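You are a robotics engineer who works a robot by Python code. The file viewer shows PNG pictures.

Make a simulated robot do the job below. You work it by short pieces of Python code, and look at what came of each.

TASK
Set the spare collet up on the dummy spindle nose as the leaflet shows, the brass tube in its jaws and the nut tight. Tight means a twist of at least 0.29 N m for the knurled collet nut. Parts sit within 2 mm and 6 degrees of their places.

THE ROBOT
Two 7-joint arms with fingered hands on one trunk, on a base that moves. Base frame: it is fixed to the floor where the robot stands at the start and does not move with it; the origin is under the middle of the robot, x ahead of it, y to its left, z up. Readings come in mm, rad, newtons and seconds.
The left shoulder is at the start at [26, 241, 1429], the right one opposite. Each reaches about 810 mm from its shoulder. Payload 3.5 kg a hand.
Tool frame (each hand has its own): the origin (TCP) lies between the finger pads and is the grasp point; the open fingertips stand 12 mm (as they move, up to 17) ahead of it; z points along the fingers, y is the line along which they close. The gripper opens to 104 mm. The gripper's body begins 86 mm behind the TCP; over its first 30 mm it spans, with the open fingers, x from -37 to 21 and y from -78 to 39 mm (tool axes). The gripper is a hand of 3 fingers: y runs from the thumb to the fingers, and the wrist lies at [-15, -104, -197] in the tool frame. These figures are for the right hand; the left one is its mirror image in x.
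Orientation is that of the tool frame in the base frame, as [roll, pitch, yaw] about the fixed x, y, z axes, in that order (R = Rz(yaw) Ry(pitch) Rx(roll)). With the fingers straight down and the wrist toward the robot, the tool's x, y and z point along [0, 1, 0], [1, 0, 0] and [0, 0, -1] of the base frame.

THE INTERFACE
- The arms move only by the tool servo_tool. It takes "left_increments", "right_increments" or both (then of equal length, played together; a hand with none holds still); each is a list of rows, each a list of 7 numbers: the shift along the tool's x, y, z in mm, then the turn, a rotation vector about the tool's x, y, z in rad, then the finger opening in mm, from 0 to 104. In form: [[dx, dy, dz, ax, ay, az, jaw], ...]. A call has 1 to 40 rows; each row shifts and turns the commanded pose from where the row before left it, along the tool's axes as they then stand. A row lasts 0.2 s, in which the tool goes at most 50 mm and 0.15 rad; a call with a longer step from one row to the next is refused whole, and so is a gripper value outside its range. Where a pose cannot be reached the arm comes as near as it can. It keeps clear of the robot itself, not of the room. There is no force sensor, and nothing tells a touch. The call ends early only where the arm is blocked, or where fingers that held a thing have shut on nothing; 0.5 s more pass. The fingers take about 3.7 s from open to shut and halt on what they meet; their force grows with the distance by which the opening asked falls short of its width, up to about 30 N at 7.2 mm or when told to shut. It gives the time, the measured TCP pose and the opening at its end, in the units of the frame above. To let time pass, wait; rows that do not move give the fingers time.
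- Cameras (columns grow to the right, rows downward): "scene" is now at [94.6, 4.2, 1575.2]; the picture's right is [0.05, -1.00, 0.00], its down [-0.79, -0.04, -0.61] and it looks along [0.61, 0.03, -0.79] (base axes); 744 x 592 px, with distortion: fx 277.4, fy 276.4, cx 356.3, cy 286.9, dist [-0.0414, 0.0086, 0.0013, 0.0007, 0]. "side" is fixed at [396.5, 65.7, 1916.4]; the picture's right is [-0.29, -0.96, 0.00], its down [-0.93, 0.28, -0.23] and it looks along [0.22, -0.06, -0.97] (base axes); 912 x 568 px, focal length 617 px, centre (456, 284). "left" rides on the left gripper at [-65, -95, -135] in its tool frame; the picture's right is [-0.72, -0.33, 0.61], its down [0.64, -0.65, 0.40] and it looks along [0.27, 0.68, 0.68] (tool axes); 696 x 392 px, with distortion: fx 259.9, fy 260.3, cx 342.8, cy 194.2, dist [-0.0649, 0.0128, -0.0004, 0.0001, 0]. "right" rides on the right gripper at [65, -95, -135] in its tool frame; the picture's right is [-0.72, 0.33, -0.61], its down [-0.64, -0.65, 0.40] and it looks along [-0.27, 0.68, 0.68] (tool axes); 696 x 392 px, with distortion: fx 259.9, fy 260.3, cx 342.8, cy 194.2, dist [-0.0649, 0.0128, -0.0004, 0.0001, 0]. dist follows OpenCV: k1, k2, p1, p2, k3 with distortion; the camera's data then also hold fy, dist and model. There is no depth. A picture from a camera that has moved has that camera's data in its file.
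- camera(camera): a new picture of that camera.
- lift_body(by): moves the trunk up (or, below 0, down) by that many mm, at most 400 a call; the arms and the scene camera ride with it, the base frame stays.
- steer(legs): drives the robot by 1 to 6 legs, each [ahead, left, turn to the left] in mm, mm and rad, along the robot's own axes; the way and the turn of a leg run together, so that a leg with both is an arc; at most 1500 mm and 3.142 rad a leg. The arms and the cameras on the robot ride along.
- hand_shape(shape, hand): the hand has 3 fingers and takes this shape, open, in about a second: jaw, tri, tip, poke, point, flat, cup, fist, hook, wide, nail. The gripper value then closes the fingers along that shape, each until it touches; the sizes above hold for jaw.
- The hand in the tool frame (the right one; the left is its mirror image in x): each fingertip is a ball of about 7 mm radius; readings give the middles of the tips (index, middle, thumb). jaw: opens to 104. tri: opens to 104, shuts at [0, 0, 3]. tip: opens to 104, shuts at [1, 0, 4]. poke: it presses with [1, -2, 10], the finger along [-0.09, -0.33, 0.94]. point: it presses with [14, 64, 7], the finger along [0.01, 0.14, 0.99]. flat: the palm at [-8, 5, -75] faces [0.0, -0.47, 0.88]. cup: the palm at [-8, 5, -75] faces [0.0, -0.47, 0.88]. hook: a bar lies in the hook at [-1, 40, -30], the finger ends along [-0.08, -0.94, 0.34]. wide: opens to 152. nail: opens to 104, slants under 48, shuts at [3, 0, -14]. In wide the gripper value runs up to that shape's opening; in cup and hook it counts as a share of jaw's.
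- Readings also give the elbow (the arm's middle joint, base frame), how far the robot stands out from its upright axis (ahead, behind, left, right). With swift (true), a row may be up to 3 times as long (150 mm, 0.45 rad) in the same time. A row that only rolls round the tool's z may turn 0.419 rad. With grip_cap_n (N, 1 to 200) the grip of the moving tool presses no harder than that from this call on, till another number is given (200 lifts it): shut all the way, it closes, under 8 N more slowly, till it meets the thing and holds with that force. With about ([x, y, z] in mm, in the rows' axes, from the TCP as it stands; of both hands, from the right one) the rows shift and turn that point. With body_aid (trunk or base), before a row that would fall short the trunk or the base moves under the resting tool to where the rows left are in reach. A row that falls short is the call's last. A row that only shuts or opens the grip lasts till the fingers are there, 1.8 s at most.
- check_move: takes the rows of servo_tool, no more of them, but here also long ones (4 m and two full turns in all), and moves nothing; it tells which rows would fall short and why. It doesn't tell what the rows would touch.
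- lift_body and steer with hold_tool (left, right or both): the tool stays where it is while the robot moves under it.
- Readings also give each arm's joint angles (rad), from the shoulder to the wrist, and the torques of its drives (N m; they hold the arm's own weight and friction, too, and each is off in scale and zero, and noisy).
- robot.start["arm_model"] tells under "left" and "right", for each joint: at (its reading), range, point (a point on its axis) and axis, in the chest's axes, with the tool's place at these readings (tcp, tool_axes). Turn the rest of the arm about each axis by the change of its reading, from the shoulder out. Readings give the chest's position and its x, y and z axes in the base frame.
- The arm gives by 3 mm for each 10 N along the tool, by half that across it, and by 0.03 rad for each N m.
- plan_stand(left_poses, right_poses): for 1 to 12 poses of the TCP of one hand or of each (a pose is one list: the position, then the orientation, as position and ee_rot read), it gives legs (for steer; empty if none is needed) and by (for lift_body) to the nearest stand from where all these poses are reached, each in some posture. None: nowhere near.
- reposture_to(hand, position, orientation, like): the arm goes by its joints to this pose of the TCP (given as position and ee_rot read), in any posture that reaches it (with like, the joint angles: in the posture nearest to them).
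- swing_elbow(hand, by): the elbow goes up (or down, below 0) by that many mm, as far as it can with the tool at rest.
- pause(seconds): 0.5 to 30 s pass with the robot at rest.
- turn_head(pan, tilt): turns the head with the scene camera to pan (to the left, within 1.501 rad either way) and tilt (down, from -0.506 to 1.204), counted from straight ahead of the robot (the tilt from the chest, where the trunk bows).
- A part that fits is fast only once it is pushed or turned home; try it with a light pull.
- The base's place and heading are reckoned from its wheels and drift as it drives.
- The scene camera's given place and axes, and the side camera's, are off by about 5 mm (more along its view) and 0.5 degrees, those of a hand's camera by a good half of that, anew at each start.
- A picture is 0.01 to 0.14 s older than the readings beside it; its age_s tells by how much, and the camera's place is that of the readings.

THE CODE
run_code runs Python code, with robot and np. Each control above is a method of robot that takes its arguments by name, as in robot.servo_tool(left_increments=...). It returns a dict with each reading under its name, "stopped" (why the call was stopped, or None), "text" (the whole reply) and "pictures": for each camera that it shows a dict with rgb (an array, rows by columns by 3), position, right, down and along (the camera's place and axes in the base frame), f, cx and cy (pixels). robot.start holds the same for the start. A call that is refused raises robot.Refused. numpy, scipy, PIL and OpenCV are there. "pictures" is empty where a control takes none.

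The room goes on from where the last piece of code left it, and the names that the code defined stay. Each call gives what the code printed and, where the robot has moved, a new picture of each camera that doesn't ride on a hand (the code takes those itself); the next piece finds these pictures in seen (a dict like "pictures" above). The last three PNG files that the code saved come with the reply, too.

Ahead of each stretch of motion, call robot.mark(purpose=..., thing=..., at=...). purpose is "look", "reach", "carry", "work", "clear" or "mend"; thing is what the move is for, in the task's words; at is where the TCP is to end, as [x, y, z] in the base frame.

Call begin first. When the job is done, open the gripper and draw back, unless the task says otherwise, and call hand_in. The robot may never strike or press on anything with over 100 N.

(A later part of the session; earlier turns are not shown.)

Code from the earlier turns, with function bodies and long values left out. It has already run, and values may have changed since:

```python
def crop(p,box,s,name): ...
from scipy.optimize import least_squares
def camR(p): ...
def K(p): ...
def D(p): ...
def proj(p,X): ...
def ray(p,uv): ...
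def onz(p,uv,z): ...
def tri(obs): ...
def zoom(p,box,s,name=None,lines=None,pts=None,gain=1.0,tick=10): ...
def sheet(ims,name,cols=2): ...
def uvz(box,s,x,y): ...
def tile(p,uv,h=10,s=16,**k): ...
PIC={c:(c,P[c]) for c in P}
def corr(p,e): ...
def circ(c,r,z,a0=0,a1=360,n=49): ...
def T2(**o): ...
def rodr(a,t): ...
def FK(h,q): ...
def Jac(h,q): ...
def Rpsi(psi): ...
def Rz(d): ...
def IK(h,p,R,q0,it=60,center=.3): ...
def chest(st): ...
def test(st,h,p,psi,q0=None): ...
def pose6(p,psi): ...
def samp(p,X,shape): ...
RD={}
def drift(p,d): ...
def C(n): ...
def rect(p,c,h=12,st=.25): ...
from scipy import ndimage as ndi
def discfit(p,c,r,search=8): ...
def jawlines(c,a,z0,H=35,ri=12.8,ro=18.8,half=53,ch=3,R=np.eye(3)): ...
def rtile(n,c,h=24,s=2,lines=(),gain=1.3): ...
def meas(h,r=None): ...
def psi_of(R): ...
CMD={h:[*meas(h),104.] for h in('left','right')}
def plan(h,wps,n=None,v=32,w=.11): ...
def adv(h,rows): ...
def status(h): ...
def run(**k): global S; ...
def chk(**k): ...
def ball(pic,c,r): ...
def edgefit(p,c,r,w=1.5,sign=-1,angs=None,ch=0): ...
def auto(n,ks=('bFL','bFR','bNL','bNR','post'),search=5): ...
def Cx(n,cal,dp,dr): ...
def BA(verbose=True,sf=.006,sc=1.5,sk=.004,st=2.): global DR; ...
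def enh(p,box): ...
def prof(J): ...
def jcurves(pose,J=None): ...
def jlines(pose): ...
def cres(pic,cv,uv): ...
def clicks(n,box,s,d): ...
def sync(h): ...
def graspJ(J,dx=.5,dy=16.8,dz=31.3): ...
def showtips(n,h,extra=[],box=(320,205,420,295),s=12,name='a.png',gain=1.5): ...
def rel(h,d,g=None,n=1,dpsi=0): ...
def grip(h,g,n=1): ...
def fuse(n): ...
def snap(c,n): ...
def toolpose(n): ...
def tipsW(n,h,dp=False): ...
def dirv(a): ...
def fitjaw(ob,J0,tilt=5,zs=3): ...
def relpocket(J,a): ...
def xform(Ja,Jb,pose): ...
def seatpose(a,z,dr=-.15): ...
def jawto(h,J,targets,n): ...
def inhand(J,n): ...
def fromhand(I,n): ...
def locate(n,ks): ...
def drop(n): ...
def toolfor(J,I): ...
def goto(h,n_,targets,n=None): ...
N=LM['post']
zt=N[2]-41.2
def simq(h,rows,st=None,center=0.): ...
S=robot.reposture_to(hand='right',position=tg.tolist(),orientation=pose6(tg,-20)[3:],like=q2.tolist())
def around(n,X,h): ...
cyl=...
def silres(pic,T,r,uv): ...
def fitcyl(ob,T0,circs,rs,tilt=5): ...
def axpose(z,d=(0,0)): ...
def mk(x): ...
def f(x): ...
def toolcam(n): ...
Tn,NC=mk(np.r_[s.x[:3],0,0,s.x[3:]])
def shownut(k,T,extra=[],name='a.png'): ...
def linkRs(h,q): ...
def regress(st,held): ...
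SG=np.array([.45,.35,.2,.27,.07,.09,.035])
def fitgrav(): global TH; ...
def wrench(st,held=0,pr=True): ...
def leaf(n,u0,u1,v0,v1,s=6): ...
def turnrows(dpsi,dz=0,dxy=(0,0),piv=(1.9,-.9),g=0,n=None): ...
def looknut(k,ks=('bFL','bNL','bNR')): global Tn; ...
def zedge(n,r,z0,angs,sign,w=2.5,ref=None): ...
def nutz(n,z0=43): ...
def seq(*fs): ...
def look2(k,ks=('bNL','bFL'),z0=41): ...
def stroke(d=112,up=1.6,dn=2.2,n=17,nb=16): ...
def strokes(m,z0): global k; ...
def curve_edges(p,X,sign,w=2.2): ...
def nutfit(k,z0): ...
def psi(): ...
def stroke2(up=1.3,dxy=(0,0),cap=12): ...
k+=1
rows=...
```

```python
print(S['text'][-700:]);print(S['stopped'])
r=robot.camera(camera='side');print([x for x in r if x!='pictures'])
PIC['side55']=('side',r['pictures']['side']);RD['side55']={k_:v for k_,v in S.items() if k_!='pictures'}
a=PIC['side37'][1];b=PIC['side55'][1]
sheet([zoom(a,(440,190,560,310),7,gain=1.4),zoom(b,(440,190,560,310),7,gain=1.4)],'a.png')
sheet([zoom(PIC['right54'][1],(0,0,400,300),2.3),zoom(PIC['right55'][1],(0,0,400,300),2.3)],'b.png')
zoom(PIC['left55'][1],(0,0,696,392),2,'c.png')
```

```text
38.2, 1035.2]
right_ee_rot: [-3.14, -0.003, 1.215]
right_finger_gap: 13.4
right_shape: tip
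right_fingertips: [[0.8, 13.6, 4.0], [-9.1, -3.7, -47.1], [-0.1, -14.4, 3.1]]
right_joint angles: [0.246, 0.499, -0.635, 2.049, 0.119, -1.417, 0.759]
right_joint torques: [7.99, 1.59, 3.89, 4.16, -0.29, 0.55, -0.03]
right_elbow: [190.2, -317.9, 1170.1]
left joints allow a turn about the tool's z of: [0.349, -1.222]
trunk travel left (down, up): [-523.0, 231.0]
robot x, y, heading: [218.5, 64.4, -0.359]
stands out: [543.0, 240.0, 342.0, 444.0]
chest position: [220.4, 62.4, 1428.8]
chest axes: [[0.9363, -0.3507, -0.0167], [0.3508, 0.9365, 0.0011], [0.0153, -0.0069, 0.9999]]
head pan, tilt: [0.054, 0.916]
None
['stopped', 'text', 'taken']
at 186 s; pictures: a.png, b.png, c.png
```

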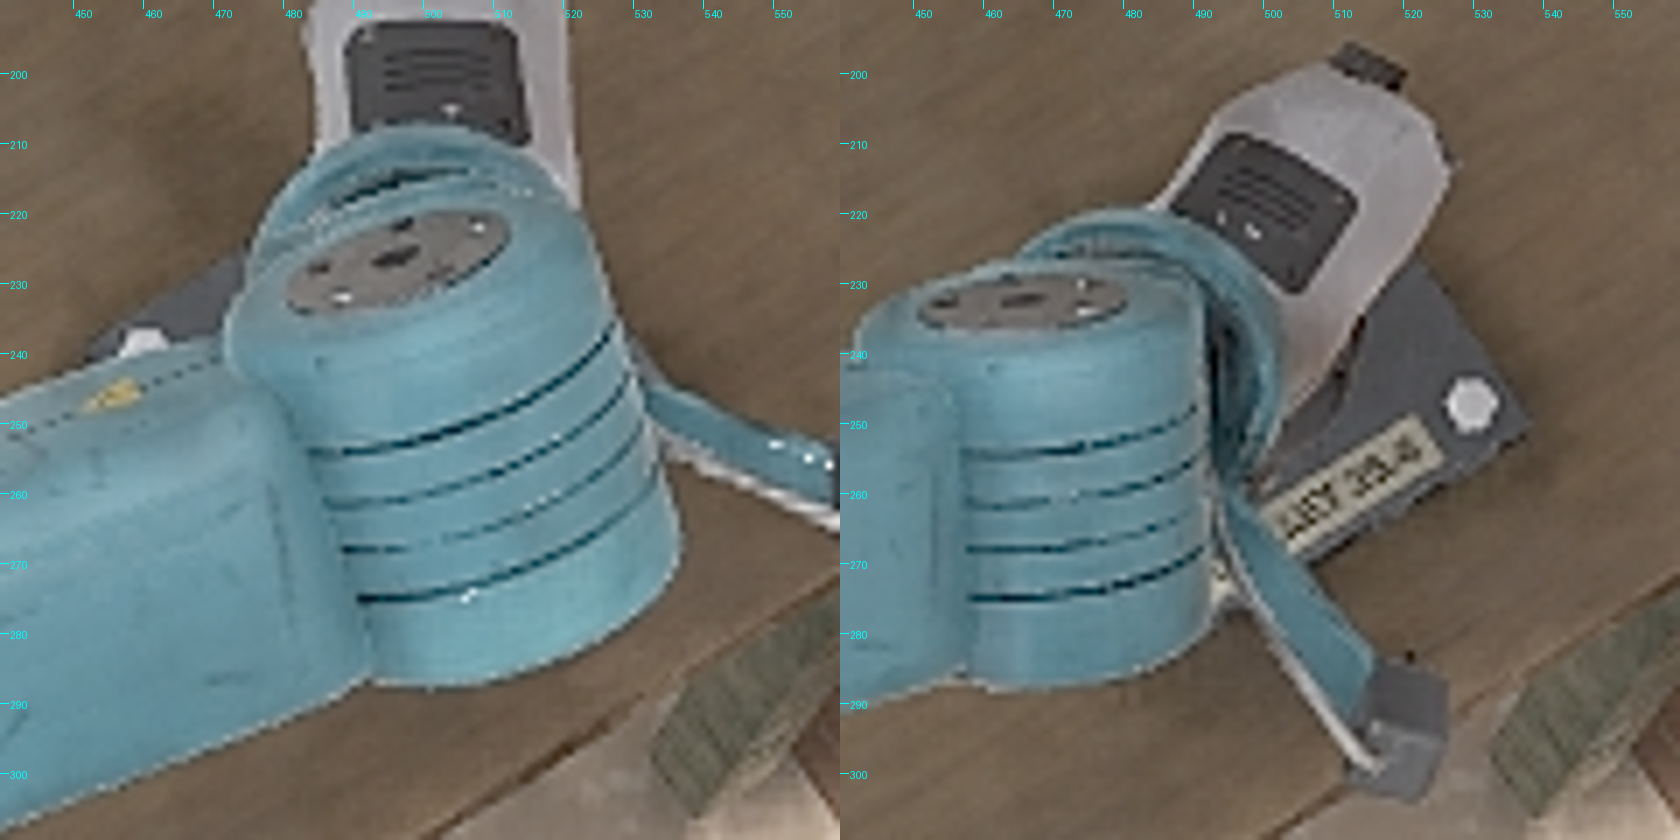

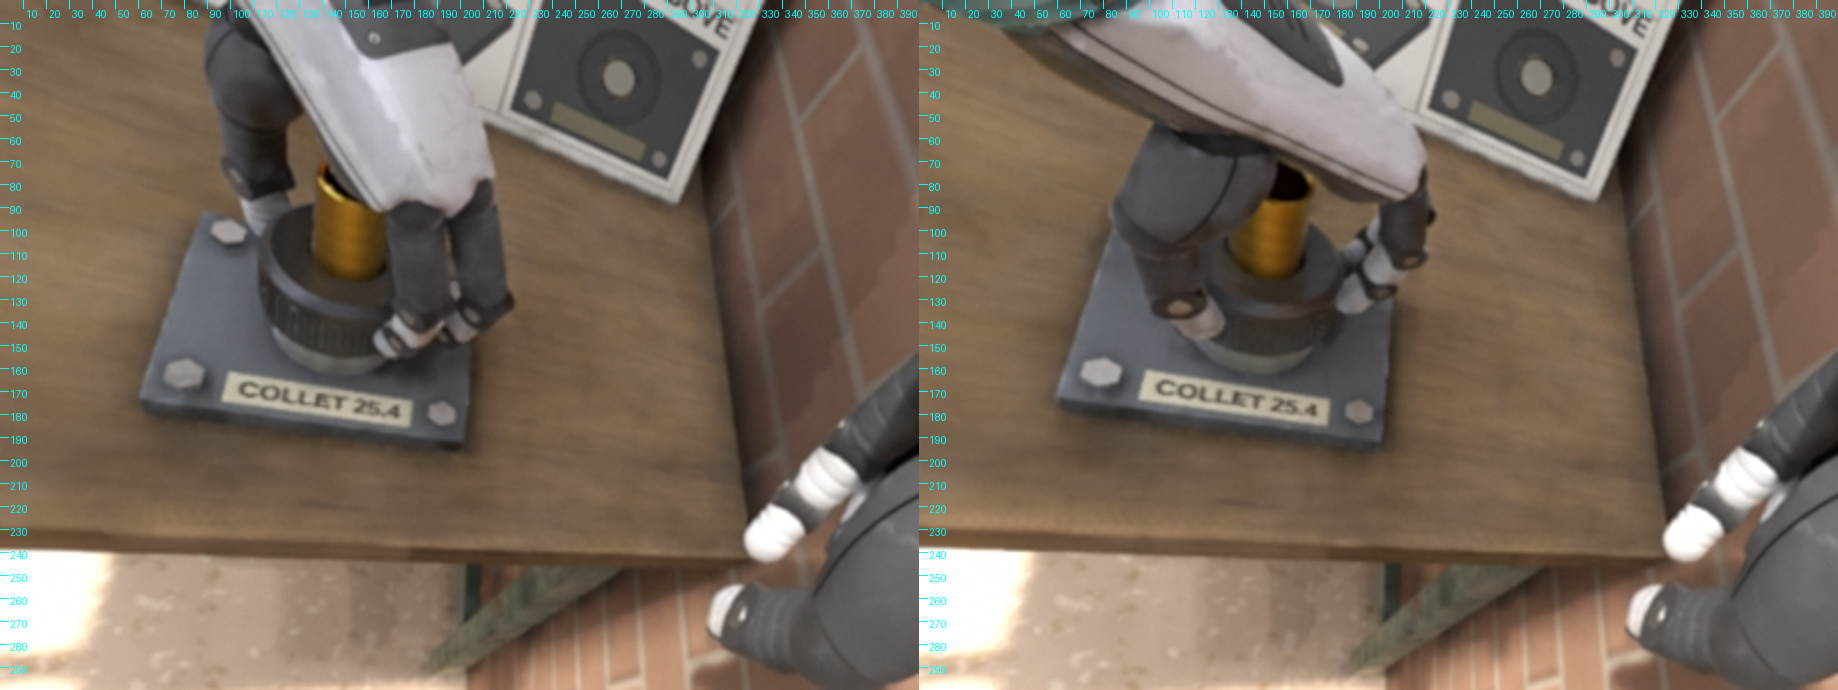

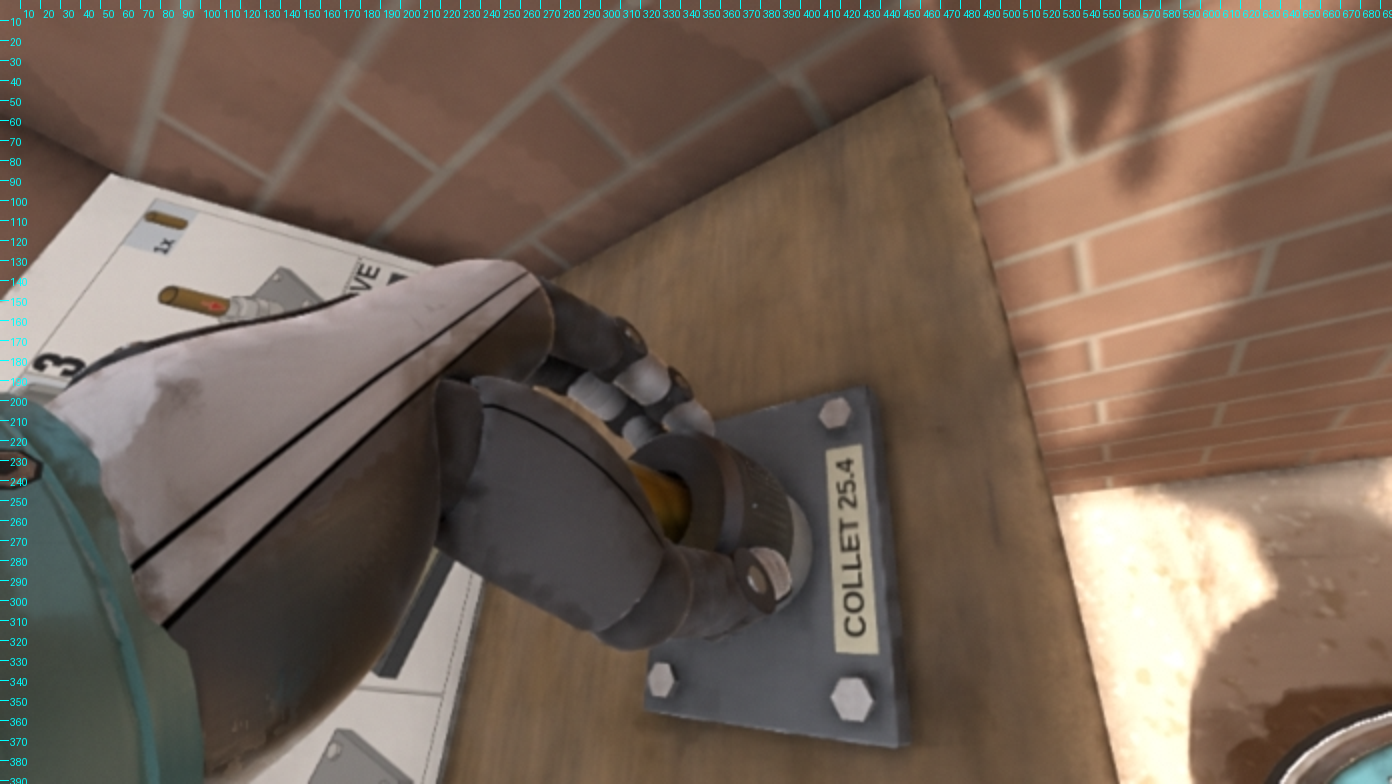

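```python
def avg(n=4):
    global S
    L_=[S]
    for i in range(n):
        S=robot.pause(seconds=.5);L_.append(S);print(S['left_position'],S['left_joint torques'],S['left_finger_gap'])
    w=wrench(L_);r=np.r_[np.array(S['left_position'])[:2]-N[:2],0]/1000
    print('about the nut axis %.3f'%(w[5]+np.cross(r,w[:3])[2]));return L_
L55=avg()
chk(left=grip('left',0));print(CMD['left'][0]);p,R=meas('left');print([(p+R@t).round(1) for t in S['left_fingertips']])
print(SG)
```

```text
[658.4, -101.5, 920.8] [13.97, 4.78, 5.33, -1.51, -1.19, -1.55, -0.61] 46.4
[658.4, -101.4, 920.9] [14.75, 4.68, 5.57, -1.59, -1.22, -1.58, -0.66] 46.3
[658.4, -101.4, 920.9] [14.69, 4.41, 5.29, -1.93, -1.22, -1.55, -0.68] 46.3
[658.4, -101.4, 920.9] [15.06, 4.61, 5.72, -2.14, -1.2, -1.56, -0.65] 46.3
hand exerts F [6.1 8.3 2.3] M [ 0.14  0.04 -0.3 ] sd [0.43 0.61 0.59 0.09 0.08 0.05]
about the nut axis -0.308
every row is in reach
left fingertips at the last pose, as now bent (base frame): [[679.0, -118.0, 917.0], [695.0, -110.0, 916.0], [640.0, -76.0, 917.0]]
[668.228 -91.981 916.562]
[array([ 672.5, -125.8,  918.3]), array([ 688.9, -118. ,  916.8]), array([634.1, -83.6, 917. ])]
[0.45  0.35  0.2   0.27  0.07  0.09  0.035]
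at 188 s; pictures: scene, side
```

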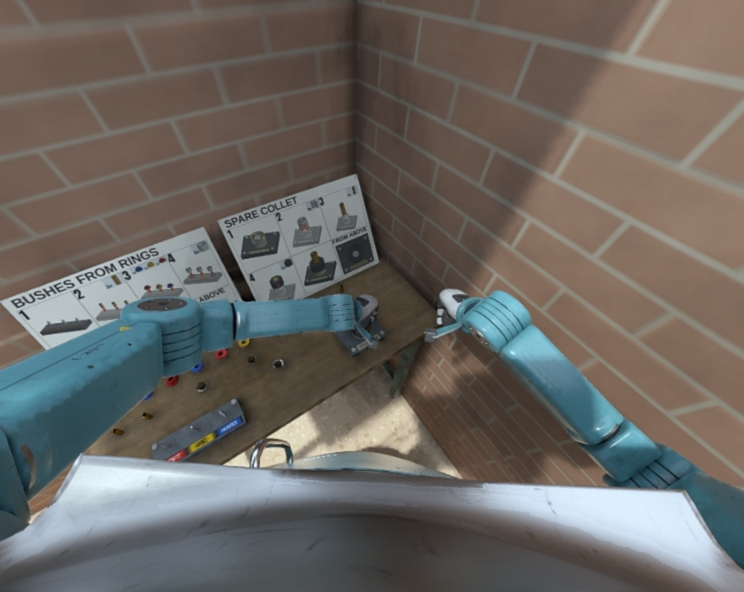

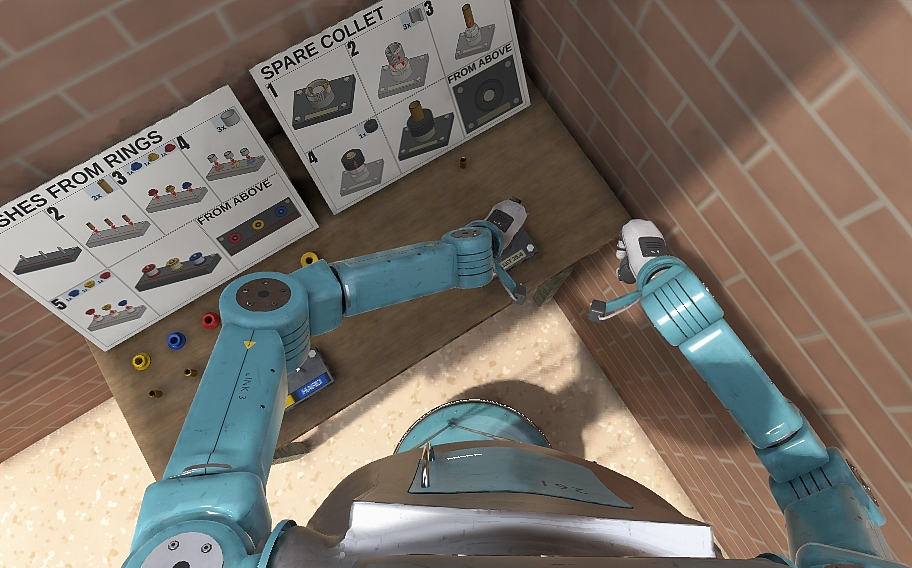

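```python
robot.mark(purpose='work',thing='knurled collet nut',at=[667,-92,920])
rows=seq(lambda:grip('left',68),lambda:rel('left',(1.5,1.2,0),g=68))
run(left=rows);wrench(S)
k+=1;snap('left','left%d'%k);snap('right','right%d'%k);nutz('right%d'%k,35);locate('left%d'%k,('bFL','bNL','bNR'))
p,R=toolpose('left%d'%k);print(p,'nut in tool',R.T@(np.r_[N[:2],zt+37]-p))
for n in ('left43','left44','left50','left54'):
    p,R=toolpose(n);print(n,R.T@(np.r_[N[:2],zt+37]-p))
sheet([zoom(C('left%d'%k),(295,190,445,325),6,gain=1.8,lines=cyl(axpose(36.7),[NC['h'],NC['b']])),zoom(C('right%d'%k),(85,30,225,170),6,gain=1.6)],'a.png')
```

```text
left t 189.5 pos [666.9 -92.1 919.2] psi -45.3 z [ 0.006  0.002 -1.   ] err [-2.8 -1.3  2.6] [-0.11 -0.21 -0.25] gap 68.4 
  tips [[-6.4, 41.8, 3.1], [11.1, 41.0, 3.4], [-0.1, -42.2, 3.3]] q [0.92, 0.227, -1.644, 1.21, 0.38, -0.738, 1.072] 
  tau [11.66, -1.78, 5.73, 1.85, -0.12, 0.47, -0.07] elbow [559.5, 238.9, 1243.2] chest [221.7, 64.5, 1430.0]
hand exerts F [0.3 0.3 0.3] M [-0.02  0.12 -0.11] sd [0.77 1.05 1.24 0.13 0.12 0.08]
right56 bottom 34.87 [34.8 35.3 35.  35.6 34.5] chamfer 35.05 base 12.22
left56 bFL [339.3 332.4] [-0.5   0.33] r 5.89
left56 bNL [439.3 339.9] [-0.1   0.38] r 5.97
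left56 bNR [427.3 196. ] [-0.33  1.17] r 5.92
left56 dp [-0.28 -0.77 -0.64]
[666.887 -92.725 920.35 ] nut in tool [ 1.42  -0.871 21.205]
left43 [ 1.713 -0.652 26.343]
left44 [ 1.823 -0.315 25.638]
left50 [ 1.8   -0.779 25.202]
left54 [ 1.975 -1.034 21.383]
at 190 s; pictures: scene, side, a.png
```

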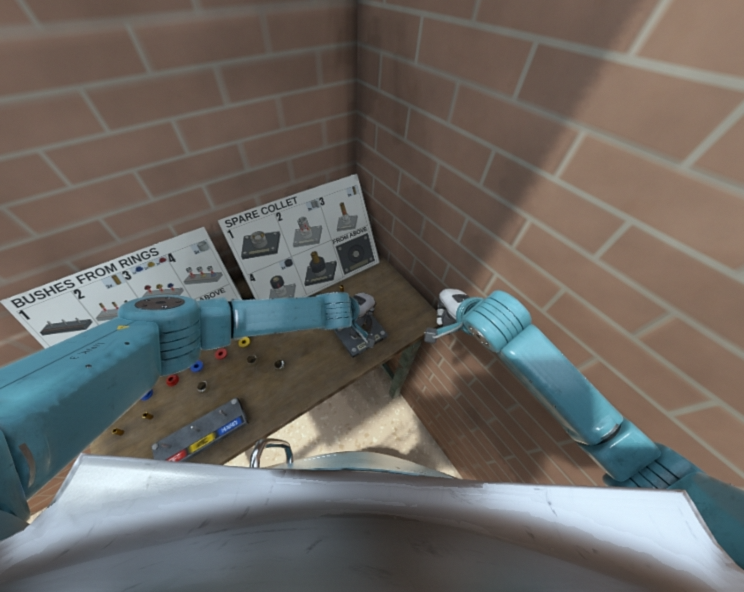

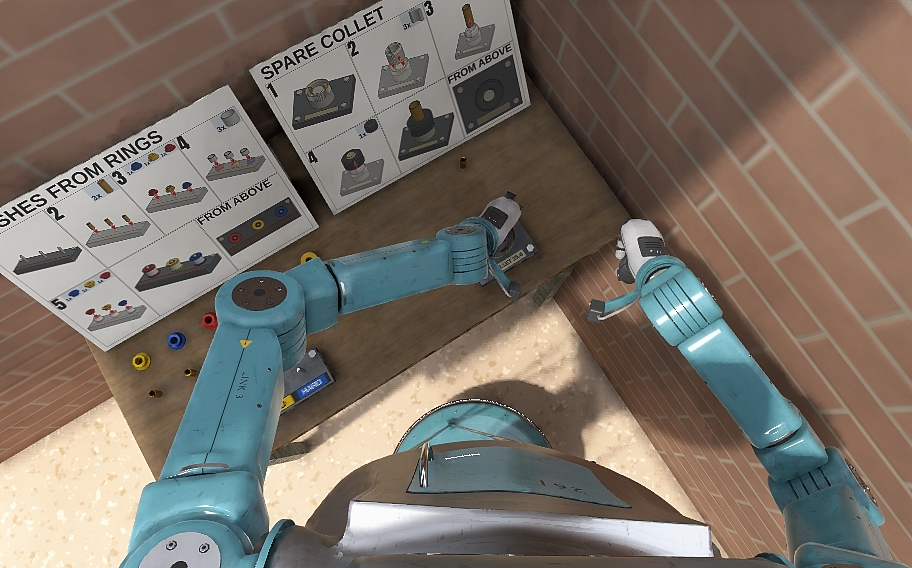

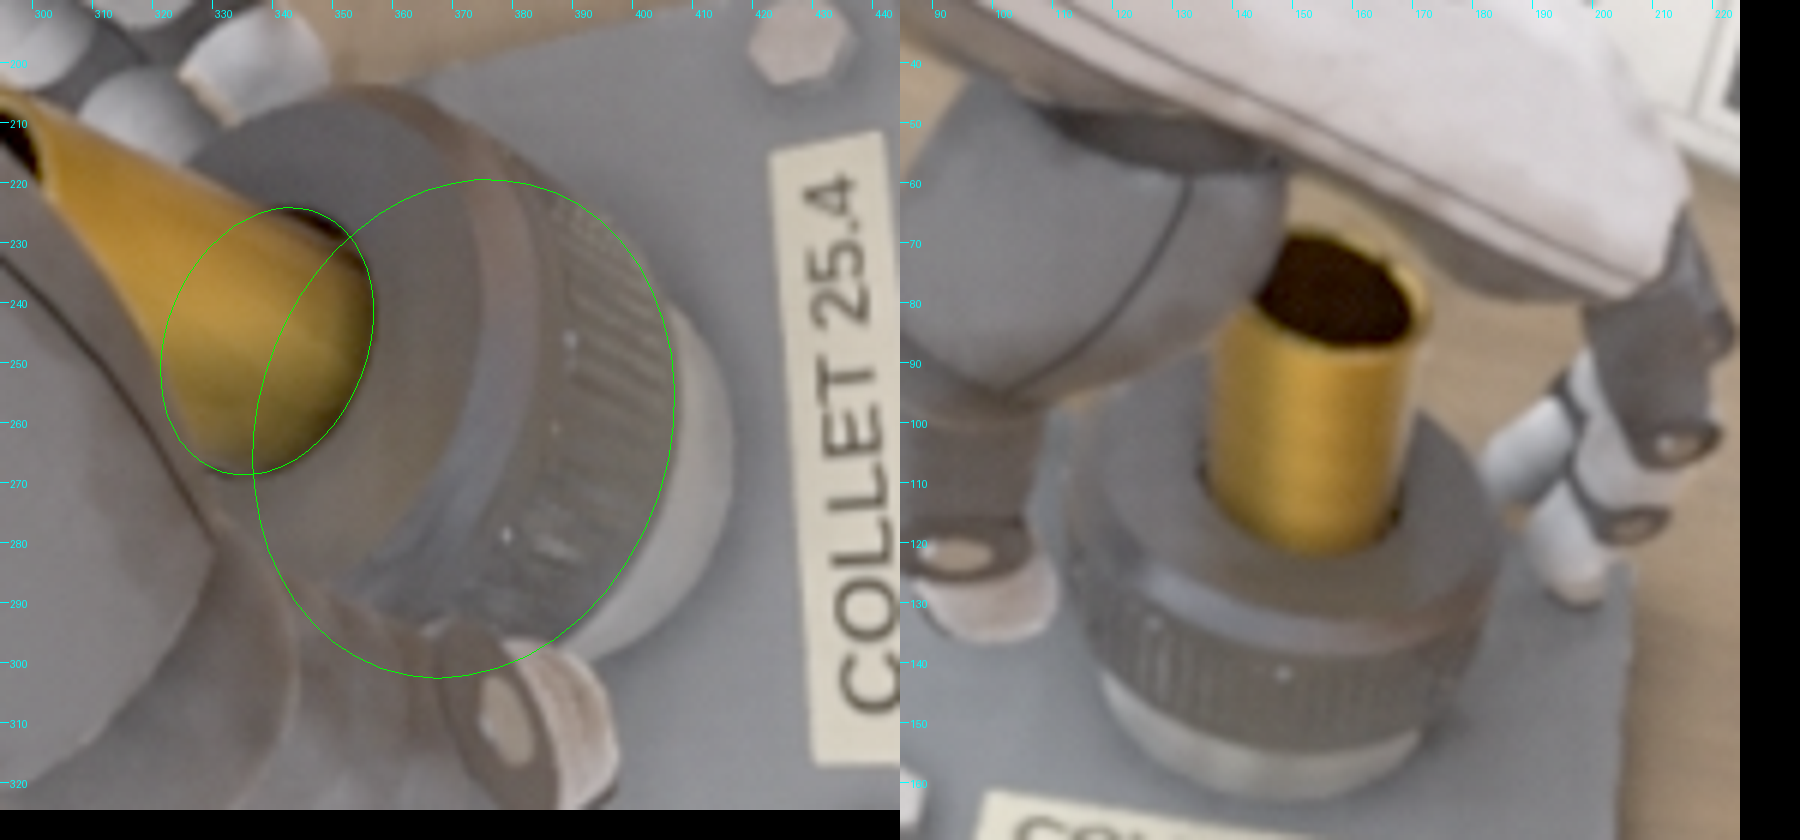

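```python
L56=avg(3)
Z0=np.mean([s_['left_joint torques'] for s_ in L56],0)-regress(L56[-1],0)@TH;print('zero',Z0.round(2))
def twist(L_):
    w=wrench([{**s_,'left_joint torques':np.array(s_['left_joint torques'])-Z0} for s_ in L_])
    r=np.r_[np.array(L_[-1]['left_position'])[:2]-N[:2],0]/1000;m=w[5]+np.cross(r,w[:3])[2];print('twist about nut %.3f'%m);return m
twist(L55)
rows=seq(lambda:grip('left',0),lambda:turnrows(-14,n=4))
run(left=rows,grip_cap_n=28);twist([S])
k+=1;snap('left','left%d'%k);snap('right','right%d'%k);nutz('right%d'%k,35);locate('left%d'%k,('bFL','bNL','bNR'))
p,R=toolpose('left%d'%k);print(p,'nut in tool',R.T@(np.r_[N[:2],zt+37]-p))
sheet([zoom(C('left%d'%k),(295,190,445,325),6,gain=1.8,lines=cyl(axpose(36.7),[NC['h'],NC['b']])),zoom(C('right%d'%k),(85,30,225,170),6,gain=1.6)],'a.png')
```

```text
[666.6, -92.2, 919.1] [12.06, -1.92, 5.51, 1.98, -0.14, 0.38, -0.02] 68.4
[666.6, -92.2, 919.1] [12.13, -1.94, 5.39, 2.03, -0.13, 0.42, -0.01] 68.4
[666.6, -92.2, 919.2] [12.04, -1.92, 5.52, 2.18, -0.16, 0.39, -0.03] 68.4
hand exerts F [0.  0.3 0.5] M [ 0.01  0.08 -0.05] sd [0.47 0.66 0.66 0.09 0.08 0.05]
about the nut axis -0.049
zero [ 0.01  0.06  0.12  0.01  0.03  0.   -0.02]
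hand exerts F [6.  8.  1.8] M [ 0.13 -0.04 -0.24] sd [0.43 0.61 0.59 0.09 0.08 0.05]
twist about nut -0.254
left t 193.3 pos [668.3 -93.3 919.3] psi -58.3 z [ 0.007  0.002 -1.   ] err [-1.  -2.7  2.7] [-0.08 -0.2   0.74] gap 45.6 
  tips [[-4.1, 31.7, 4.4], [12.1, 30.2, 3.6], [-6.0, -34.3, 3.3]] q [0.99, 0.25, -1.738, 1.176, 0.586, -0.552, 0.805] 
  tau [11.51, -3.8, 4.73, 3.18, 0.06, 1.05, -0.34] elbow [568.7, 243.7, 1256.4] chest [222.1, 63.5, 1429.1]
hand exerts F [-2.6 -1.6 -1.2] M [ 0.05 -0.07 -0.45] sd [0.78 1.08 1.3  0.12 0.13 0.09]
twist about nut -0.461
right57 bottom 34.52 [33.6 34.2 34.7 34.5 34.4] chamfer 34.55 base 12.20
left57 bFL [353.3 342.9] [-0.04 -1.47] r 5.97
left57 bNL [457.1 320.6] [ 0.33 -1.25] r 5.98
left57 bNR [414.2 189.3] [ 0.03 -0.61] r 5.93
left57 dp [-0.21  0.58 -1.35]
[668.223 -91.45  920.219] nut in tool [-0.631 -0.76  21.065]
at 193 s; pictures: scene, side, a.png
```

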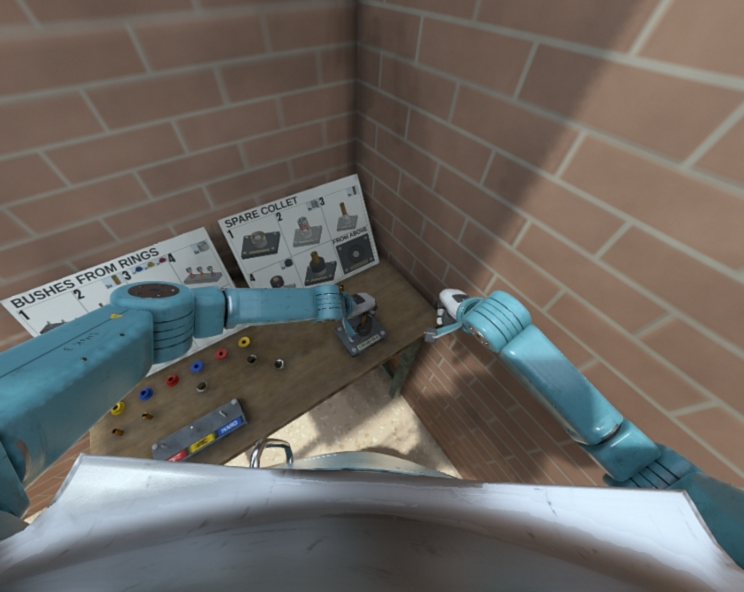

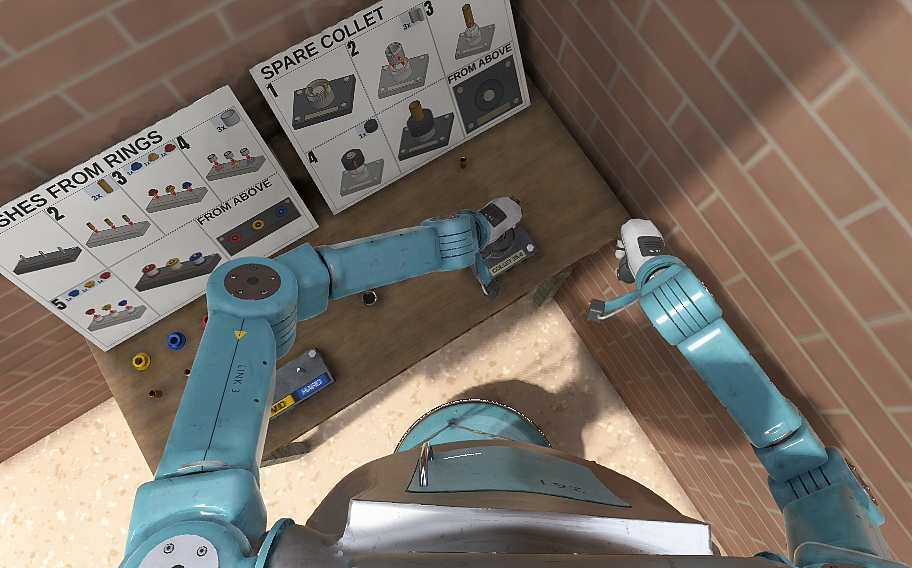

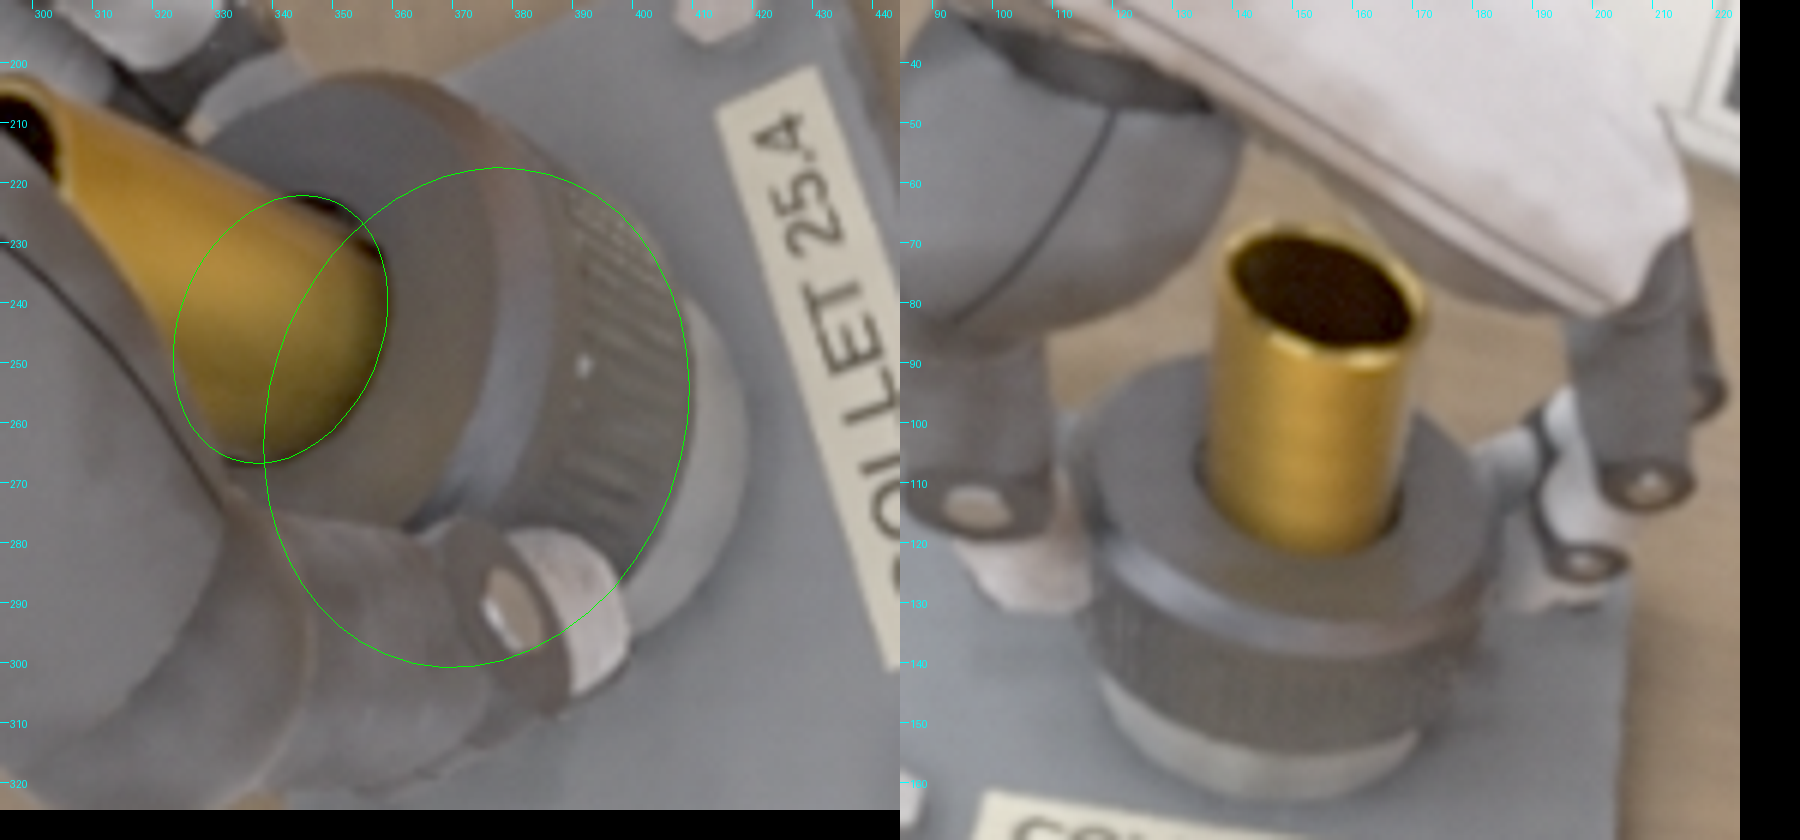

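```python
run(left=turnrows(-7,n=2));twist([S]);L58=avg(3);twist(L58)
k+=1;snap('left','left%d'%k);snap('right','right%d'%k);nutz('right%d'%k,35);locate('left%d'%k,('bFL','bNL','bNR'))
p,R=toolpose('left%d'%k);print(p,'nut in tool',R.T@(np.r_[N[:2],zt+37]-p))
sheet([zoom(C('left%d'%k),(295,190,445,325),6,gain=1.8,lines=cyl(axpose(36.7),[NC['h'],NC['b']])),zoom(C('right%d'%k),(85,30,225,170),6,gain=1.6)],'a.png')
```

```text
left t 194.2 pos [668.4 -93.3 919.3] psi -64.9 z [ 0.007  0.004 -1.   ] err [-0.7 -2.9  2.7] [ 0.04 -0.19  1.1 ] gap 45.6 
  tips [[-4.1, 31.7, 4.4], [12.1, 30.2, 3.6], [-4.1, -34.0, 2.8]] q [1.044, 0.243, -1.82, 1.141, 0.752, -0.449, 0.635] 
  tau [11.59, -4.18, 5.3, 3.04, -0.1, 1.3, -0.46] elbow [577.6, 234.8, 1267.2] chest [221.7, 63.7, 1429.1]
hand exerts F [-2.  -3.  -1.8] M [ 0.03 -0.08 -0.63] sd [0.78 1.1  1.34 0.12 0.13 0.09]
twist about nut -0.633
[668.6, -93.3, 919.3] [11.46, -4.26, 5.43, 3.16, -0.12, 1.34, -0.51] 45.3
[668.6, -93.2, 919.2] [11.47, -3.81, 5.26, 3.47, -0.06, 1.38, -0.51] 45.4
[669.3, -91.9, 920.1] [11.03, -4.01, 5.5, 3.5, -0.17, 1.39, -0.53] 45.0
hand exerts F [-2.9 -1.8 -0.1] M [-0.05 -0.15 -0.68] sd [0.51 0.65 0.71 0.09 0.11 0.06]
about the nut axis -0.686
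hand exerts F [-2.9 -2.1 -0.7] M [-0.06 -0.22 -0.63] sd [0.51 0.65 0.71 0.09 0.11 0.06]
twist about nut -0.632
right58 bottom 34.32 [34.2 34.2 34.3 34.3 34.6] chamfer 34.55 base 12.20
left58 bFL [361.5 347.3] [ 0.43 -0.69] r 6.00
left58 bNL [464.4 309.6] [ 0.51 -0.62] r 6.03
left58 bNR [407.5 187.5] [ 0.48 -0.44] r 6.00
left58 dp [ 0.26  0.26 -0.7 ]
[669.002 -91.144 920.207] nut in tool [-1.593 -0.777 21.043]
at 196 s; pictures: scene, side, a.png
```

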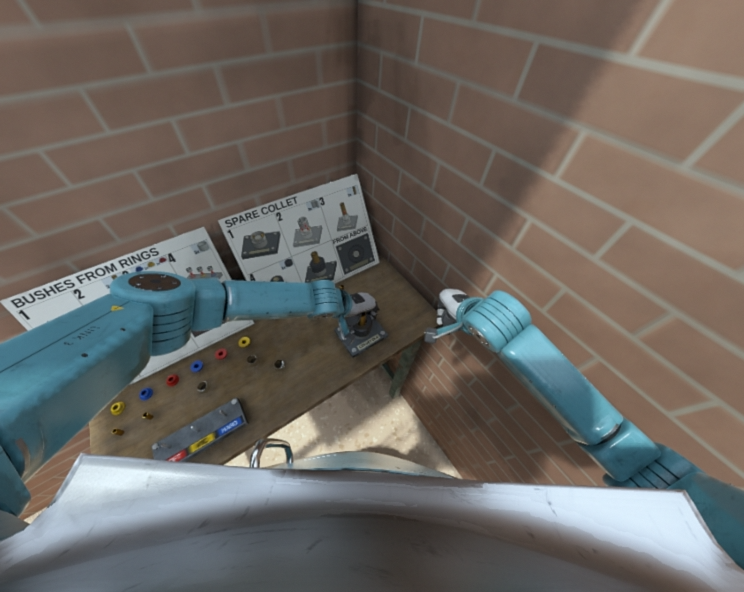

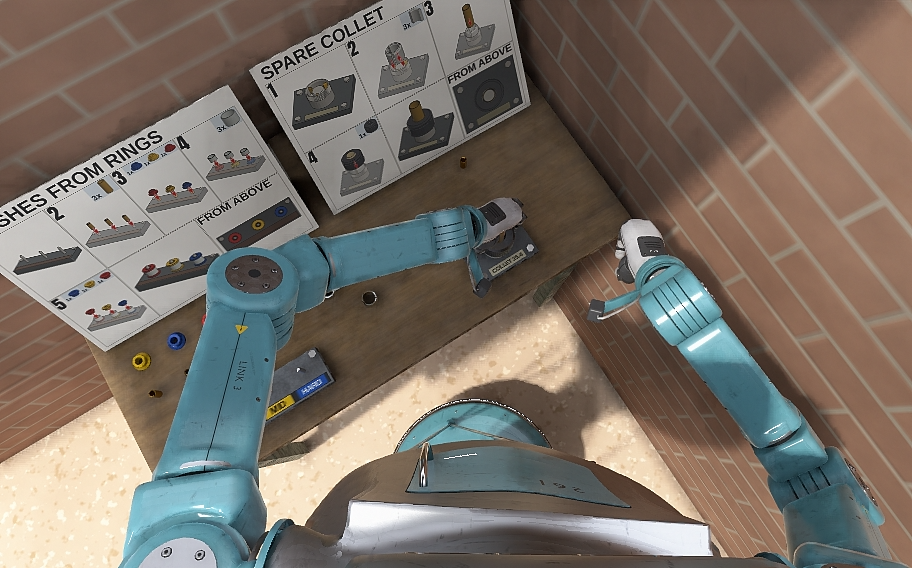

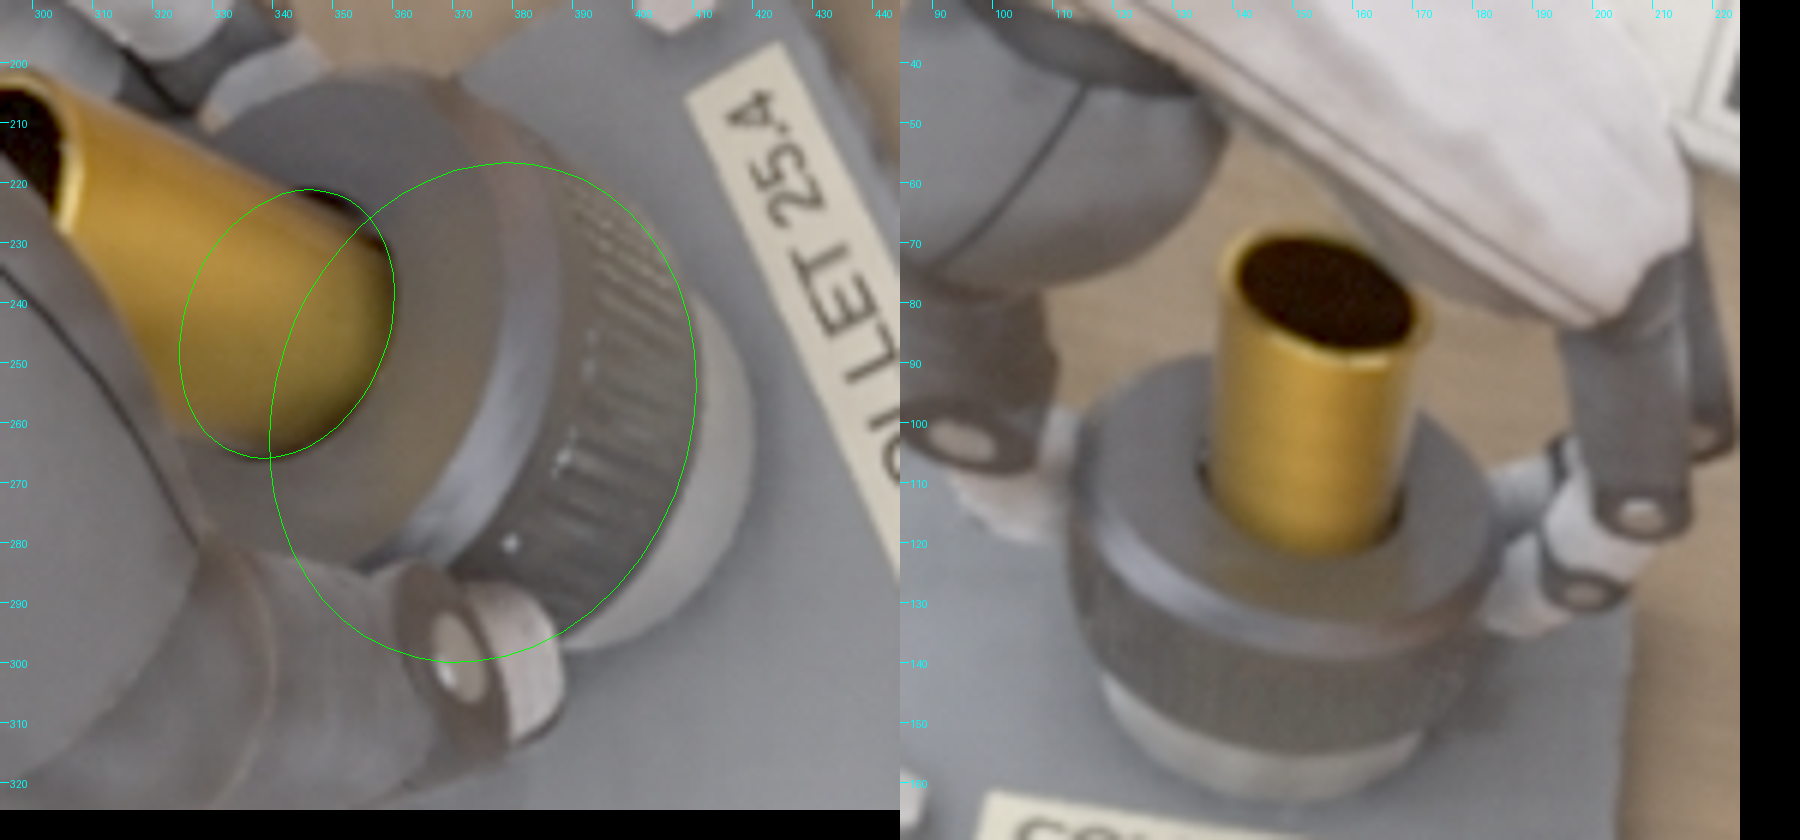

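```python
run(left=rel('left',(0,0,2.5),g=0));w=wrench(S);k+=1;snap('right','right%d'%k);z=nutz('right%d'%k,35)
p=CMD['left'][0].copy()
rows=seq(lambda:grip('left',76),lambda:plan('left',[(p+[0,0,40],psi(),76),(p+[-2,2,85],psi(),76),(p+[-75,85,125],-55,76)]))
chk(left=rows)
if z<36:
    robot.mark(purpose='clear',thing='knurled collet nut',at=[float(x) for x in p+[-77,83,127]])
    run(left=rows)
    k+=1
    for c in ('left','right','side','scene'): snap(c,c+str(k))
    nutz('right%d'%k,35);print(k)
    sheet([zoom(PIC['left%d'%k][1],(0,0,696,392),1.3,tick=50),zoom(PIC['right%d'%k][1],(0,0,696,392),1.3,tick=50)],'a.png')
```

```text
left t 196.4 pos [669.2 -91.6 920.6] psi -64.6 z [ 0.009  0.004 -1.   ] err [ 0.1 -1.2  1.5] [ 0.02 -0.32  1.38] gap 44.8 
  tips [[-6.9, 31.3, 5.0], [10.5, 30.1, 3.8], [1.8, -33.8, 2.4]] q [1.04, 0.246, -1.813, 1.148, 0.738, -0.456, 0.646] 
  tau [13.15, -4.59, 6.06, 4.32, 0.14, 1.68, -0.52] elbow [575.8, 235.0, 1268.1] chest [222.4, 63.5, 1429.0]
hand exerts F [-4.8  0.6  6.1] M [-0.04  0.06 -0.89] sd [0.78 1.1  1.34 0.12 0.13 0.09]
right59 bottom 34.20 [33.6 34.2 34.2 34.4 34.2] chamfer 34.20 base 12.15
every row is in reach
left fingertips at the last pose, as now bent (base frame): [[603.0, -37.0, 1043.0], [617.0, -25.0, 1043.0], [573.0, 22.0, 1044.0]]
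left t 199.8 pos [ 590.3   -5.6 1048.3] psi -55.0 z [ 0.002 -0.003 -1.   ] err [-3.8 -0.2  4.2] [-0.17 -0.12 -0.05] gap 74.7 
  tips [[-5.7, 45.7, 3.3], [10.0, 45.1, 3.8], [0.2, -46.2, 3.3]] q [1.14, 0.661, -1.738, 2.073, 0.449, -1.016, 1.121] 
  tau [10.71, -0.39, 6.02, 1.73, -0.22, 0.44, -0.1] elbow [597.8, 352.1, 1316.4] chest [221.1, 63.8, 1429.3]
right60 bottom 35.25 [34.2 35.  35.1 35.3 35.4] chamfer 35.05 base 12.30
60
at 200 s; pictures: scene, side, a.png
```

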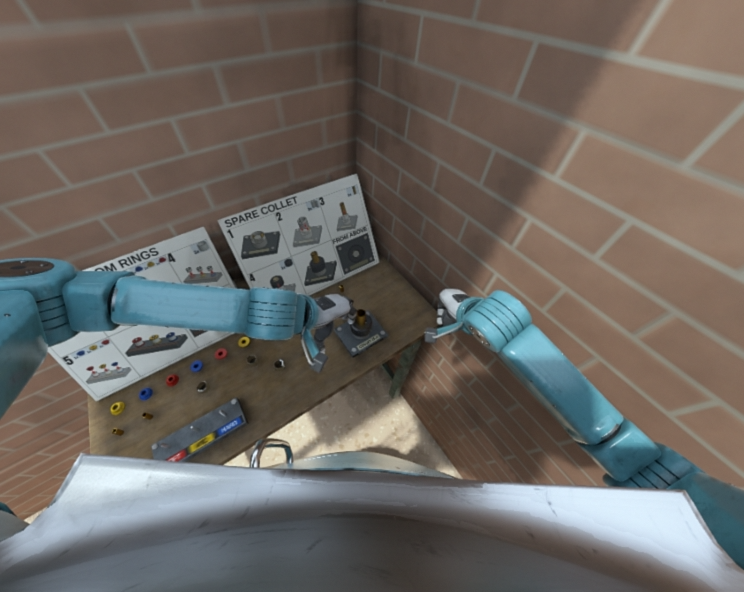

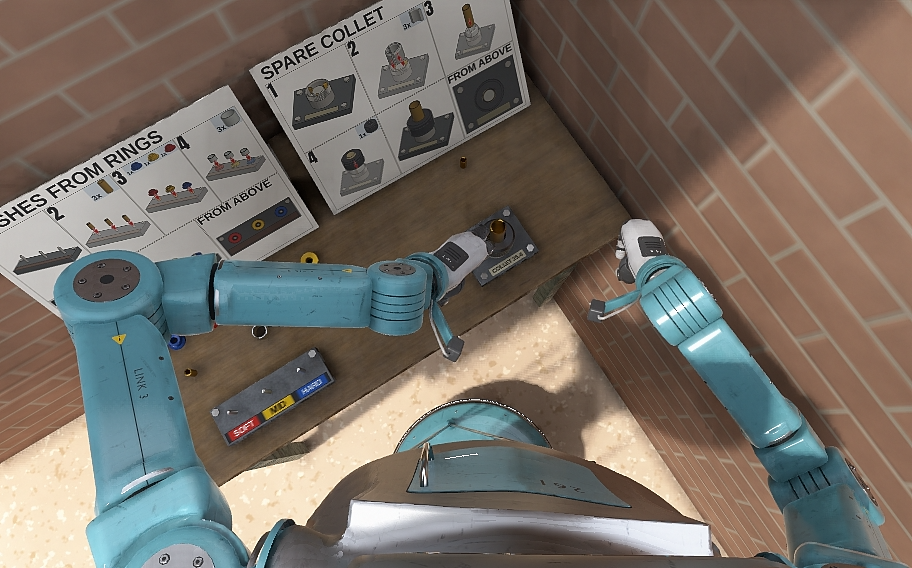

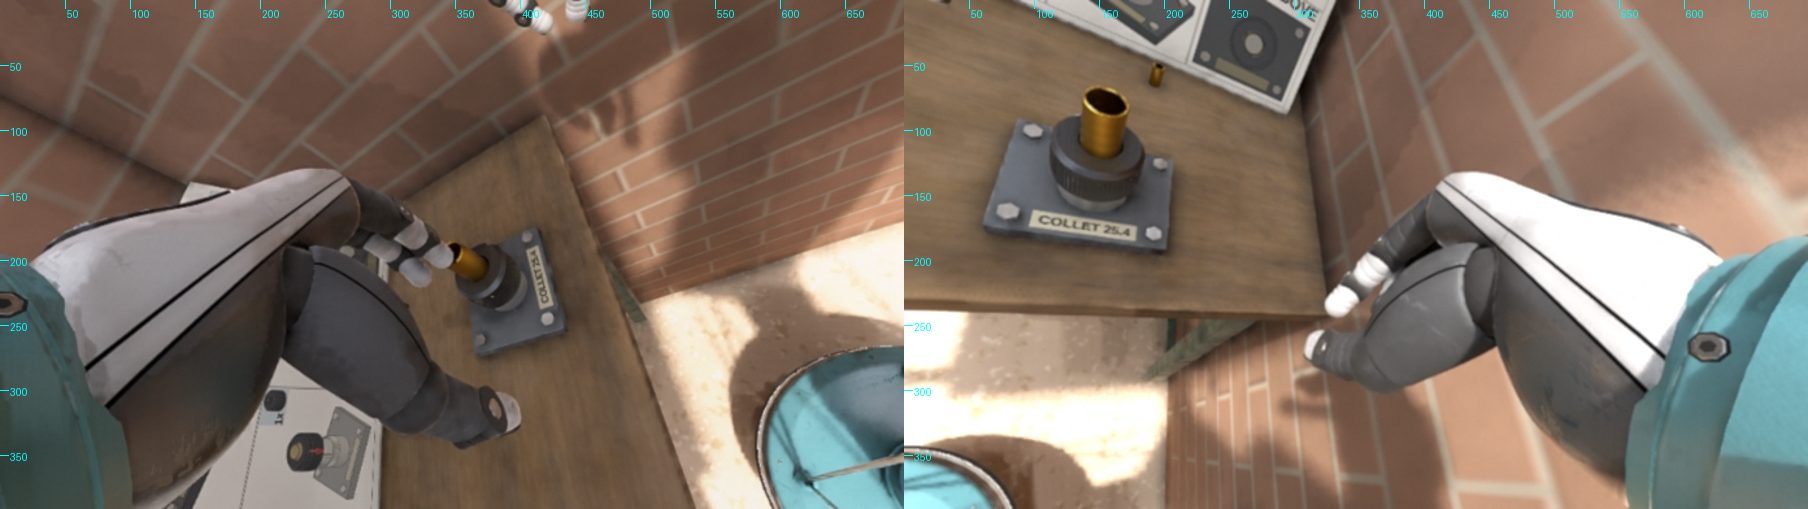

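```python
import cv2,io,contextlib
for i in range(3): snap('right','right6%d'%(i+1))
def shift(a,b,box,mask=None):
    A=PIC[a][1]['rgb'].astype(np.float32).mean(2);B=PIC[b][1]['rgb'].astype(np.float32).mean(2)
    A=ndi.gaussian_filter(A,.7);B=ndi.gaussian_filter(B,.7)
    yy,xx=np.mgrid[box[1]:box[3],box[0]:box[2]];a_=A[yy,xx].ravel()
    def f(x):
        b_=ndi.map_coordinates(B,[yy.ravel()+x[1],xx.ravel()+x[0]],order=3);return (b_-b_.mean())/b_.std()-(a_-a_.mean())/a_.std()
    return least_squares(f,[0.01,0.01],diff_step=None,x_scale=1,jac=lambda x:np.c_[(f(x+[.05,0])-f(x-[.05,0]))/.1,(f(x+[0,.05])-f(x-[0,.05]))/.1]).x
for n in (53,54,56,57,58,59,60,61,62,63):
    b='right%d'%n;l=shift('right58',b,(95,160,182,188))
    print(n,'label',l.round(2),'nut lower edge',(shift('right58',b,(126,146,168,159))-l).round(2),'bore',(shift('right58',b,(137,113,166,127))-l).round(2),'tube',(shift('right58',b,(148,72,170,92))-l).round(2))
with contextlib.redirect_stdout(io.StringIO()): locate('right60',('bFL','bFR','bNL','bNR'));locate('left60',('bFL','bNL','bNR'))
LL=cyl(axpose(37),[NC['h'],NC['b']])+[(circ(N,12.7,zt+110.4),(255,0,0))]
X=np.r_[N[:2],zt+65]
sheet([zoom(C('right60'),around('right60',X,60),6,gain=1.6,lines=LL),zoom(C('left60'),around('left60',X,45),8,gain=1.6,lines=LL),zoom(C('side60'),around('side60',X,36),10,gain=1.6,lines=LL),zoom(C('side60'),(385,92,457,164),10,gain=1.3)],'a.png')
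sheet([zoom(PIC['side'][1],(80,120,640,500),1.6,tick=50),zoom(PIC['side60'][1],(80,120,640,500),1.6,tick=50),zoom(PIC['scene1'][1],(70,250,450,490),2.35,tick=50),zoom(PIC['scene60'][1],(70,250,450,490),2.35,tick=50)],'b.png')
```

```text
53 label [-0.12 -0.08] nut lower edge [-4.59 -2.22] bore [-0.16 -1.28] tube [-20.56  -5.38]
54 label [-0.2 -0.3] nut lower edge [-4.63 -1.82] bore [-0.22 -0.78] tube [-19.71  -4.96]
56 label [-0.13 -0.22] nut lower edge [ 0.12 -0.05] bore [ 0.78 -0.11] tube [-0.98 -0.01]
57 label [-0.4  -0.05] nut lower edge [-0.01  0.02] bore [ 0.54 -0.18] tube [-0.93 -0.32]
58 label [ 0. -0.] nut lower edge [-0.  0.] bore [ 0. -0.] tube [0. 0.]
59 label [-0.45  0.04] nut lower edge [-0.01  0.01] bore [ 0.09 -0.05] tube [-0.21 -0.08]
60 label [-0.37 -0.35] nut lower edge [ 0.06 -0.1 ] bore [ 0.11 -1.3 ] tube [-0.51 -0.18]
61 label [-0.38 -0.35] nut lower edge [ 0.06 -0.11] bore [ 0.1  -1.34] tube [-0.51 -0.19]
62 label [-0.37 -0.35] nut lower edge [ 0.07 -0.11] bore [ 0.16 -1.34] tube [-0.49 -0.18]
63 label [-0.37 -0.35] nut lower edge [ 0.02 -0.11] bore [ 0.1  -1.34] tube [-0.5  -0.18]
at 200 s; pictures: a.png, b.png
```

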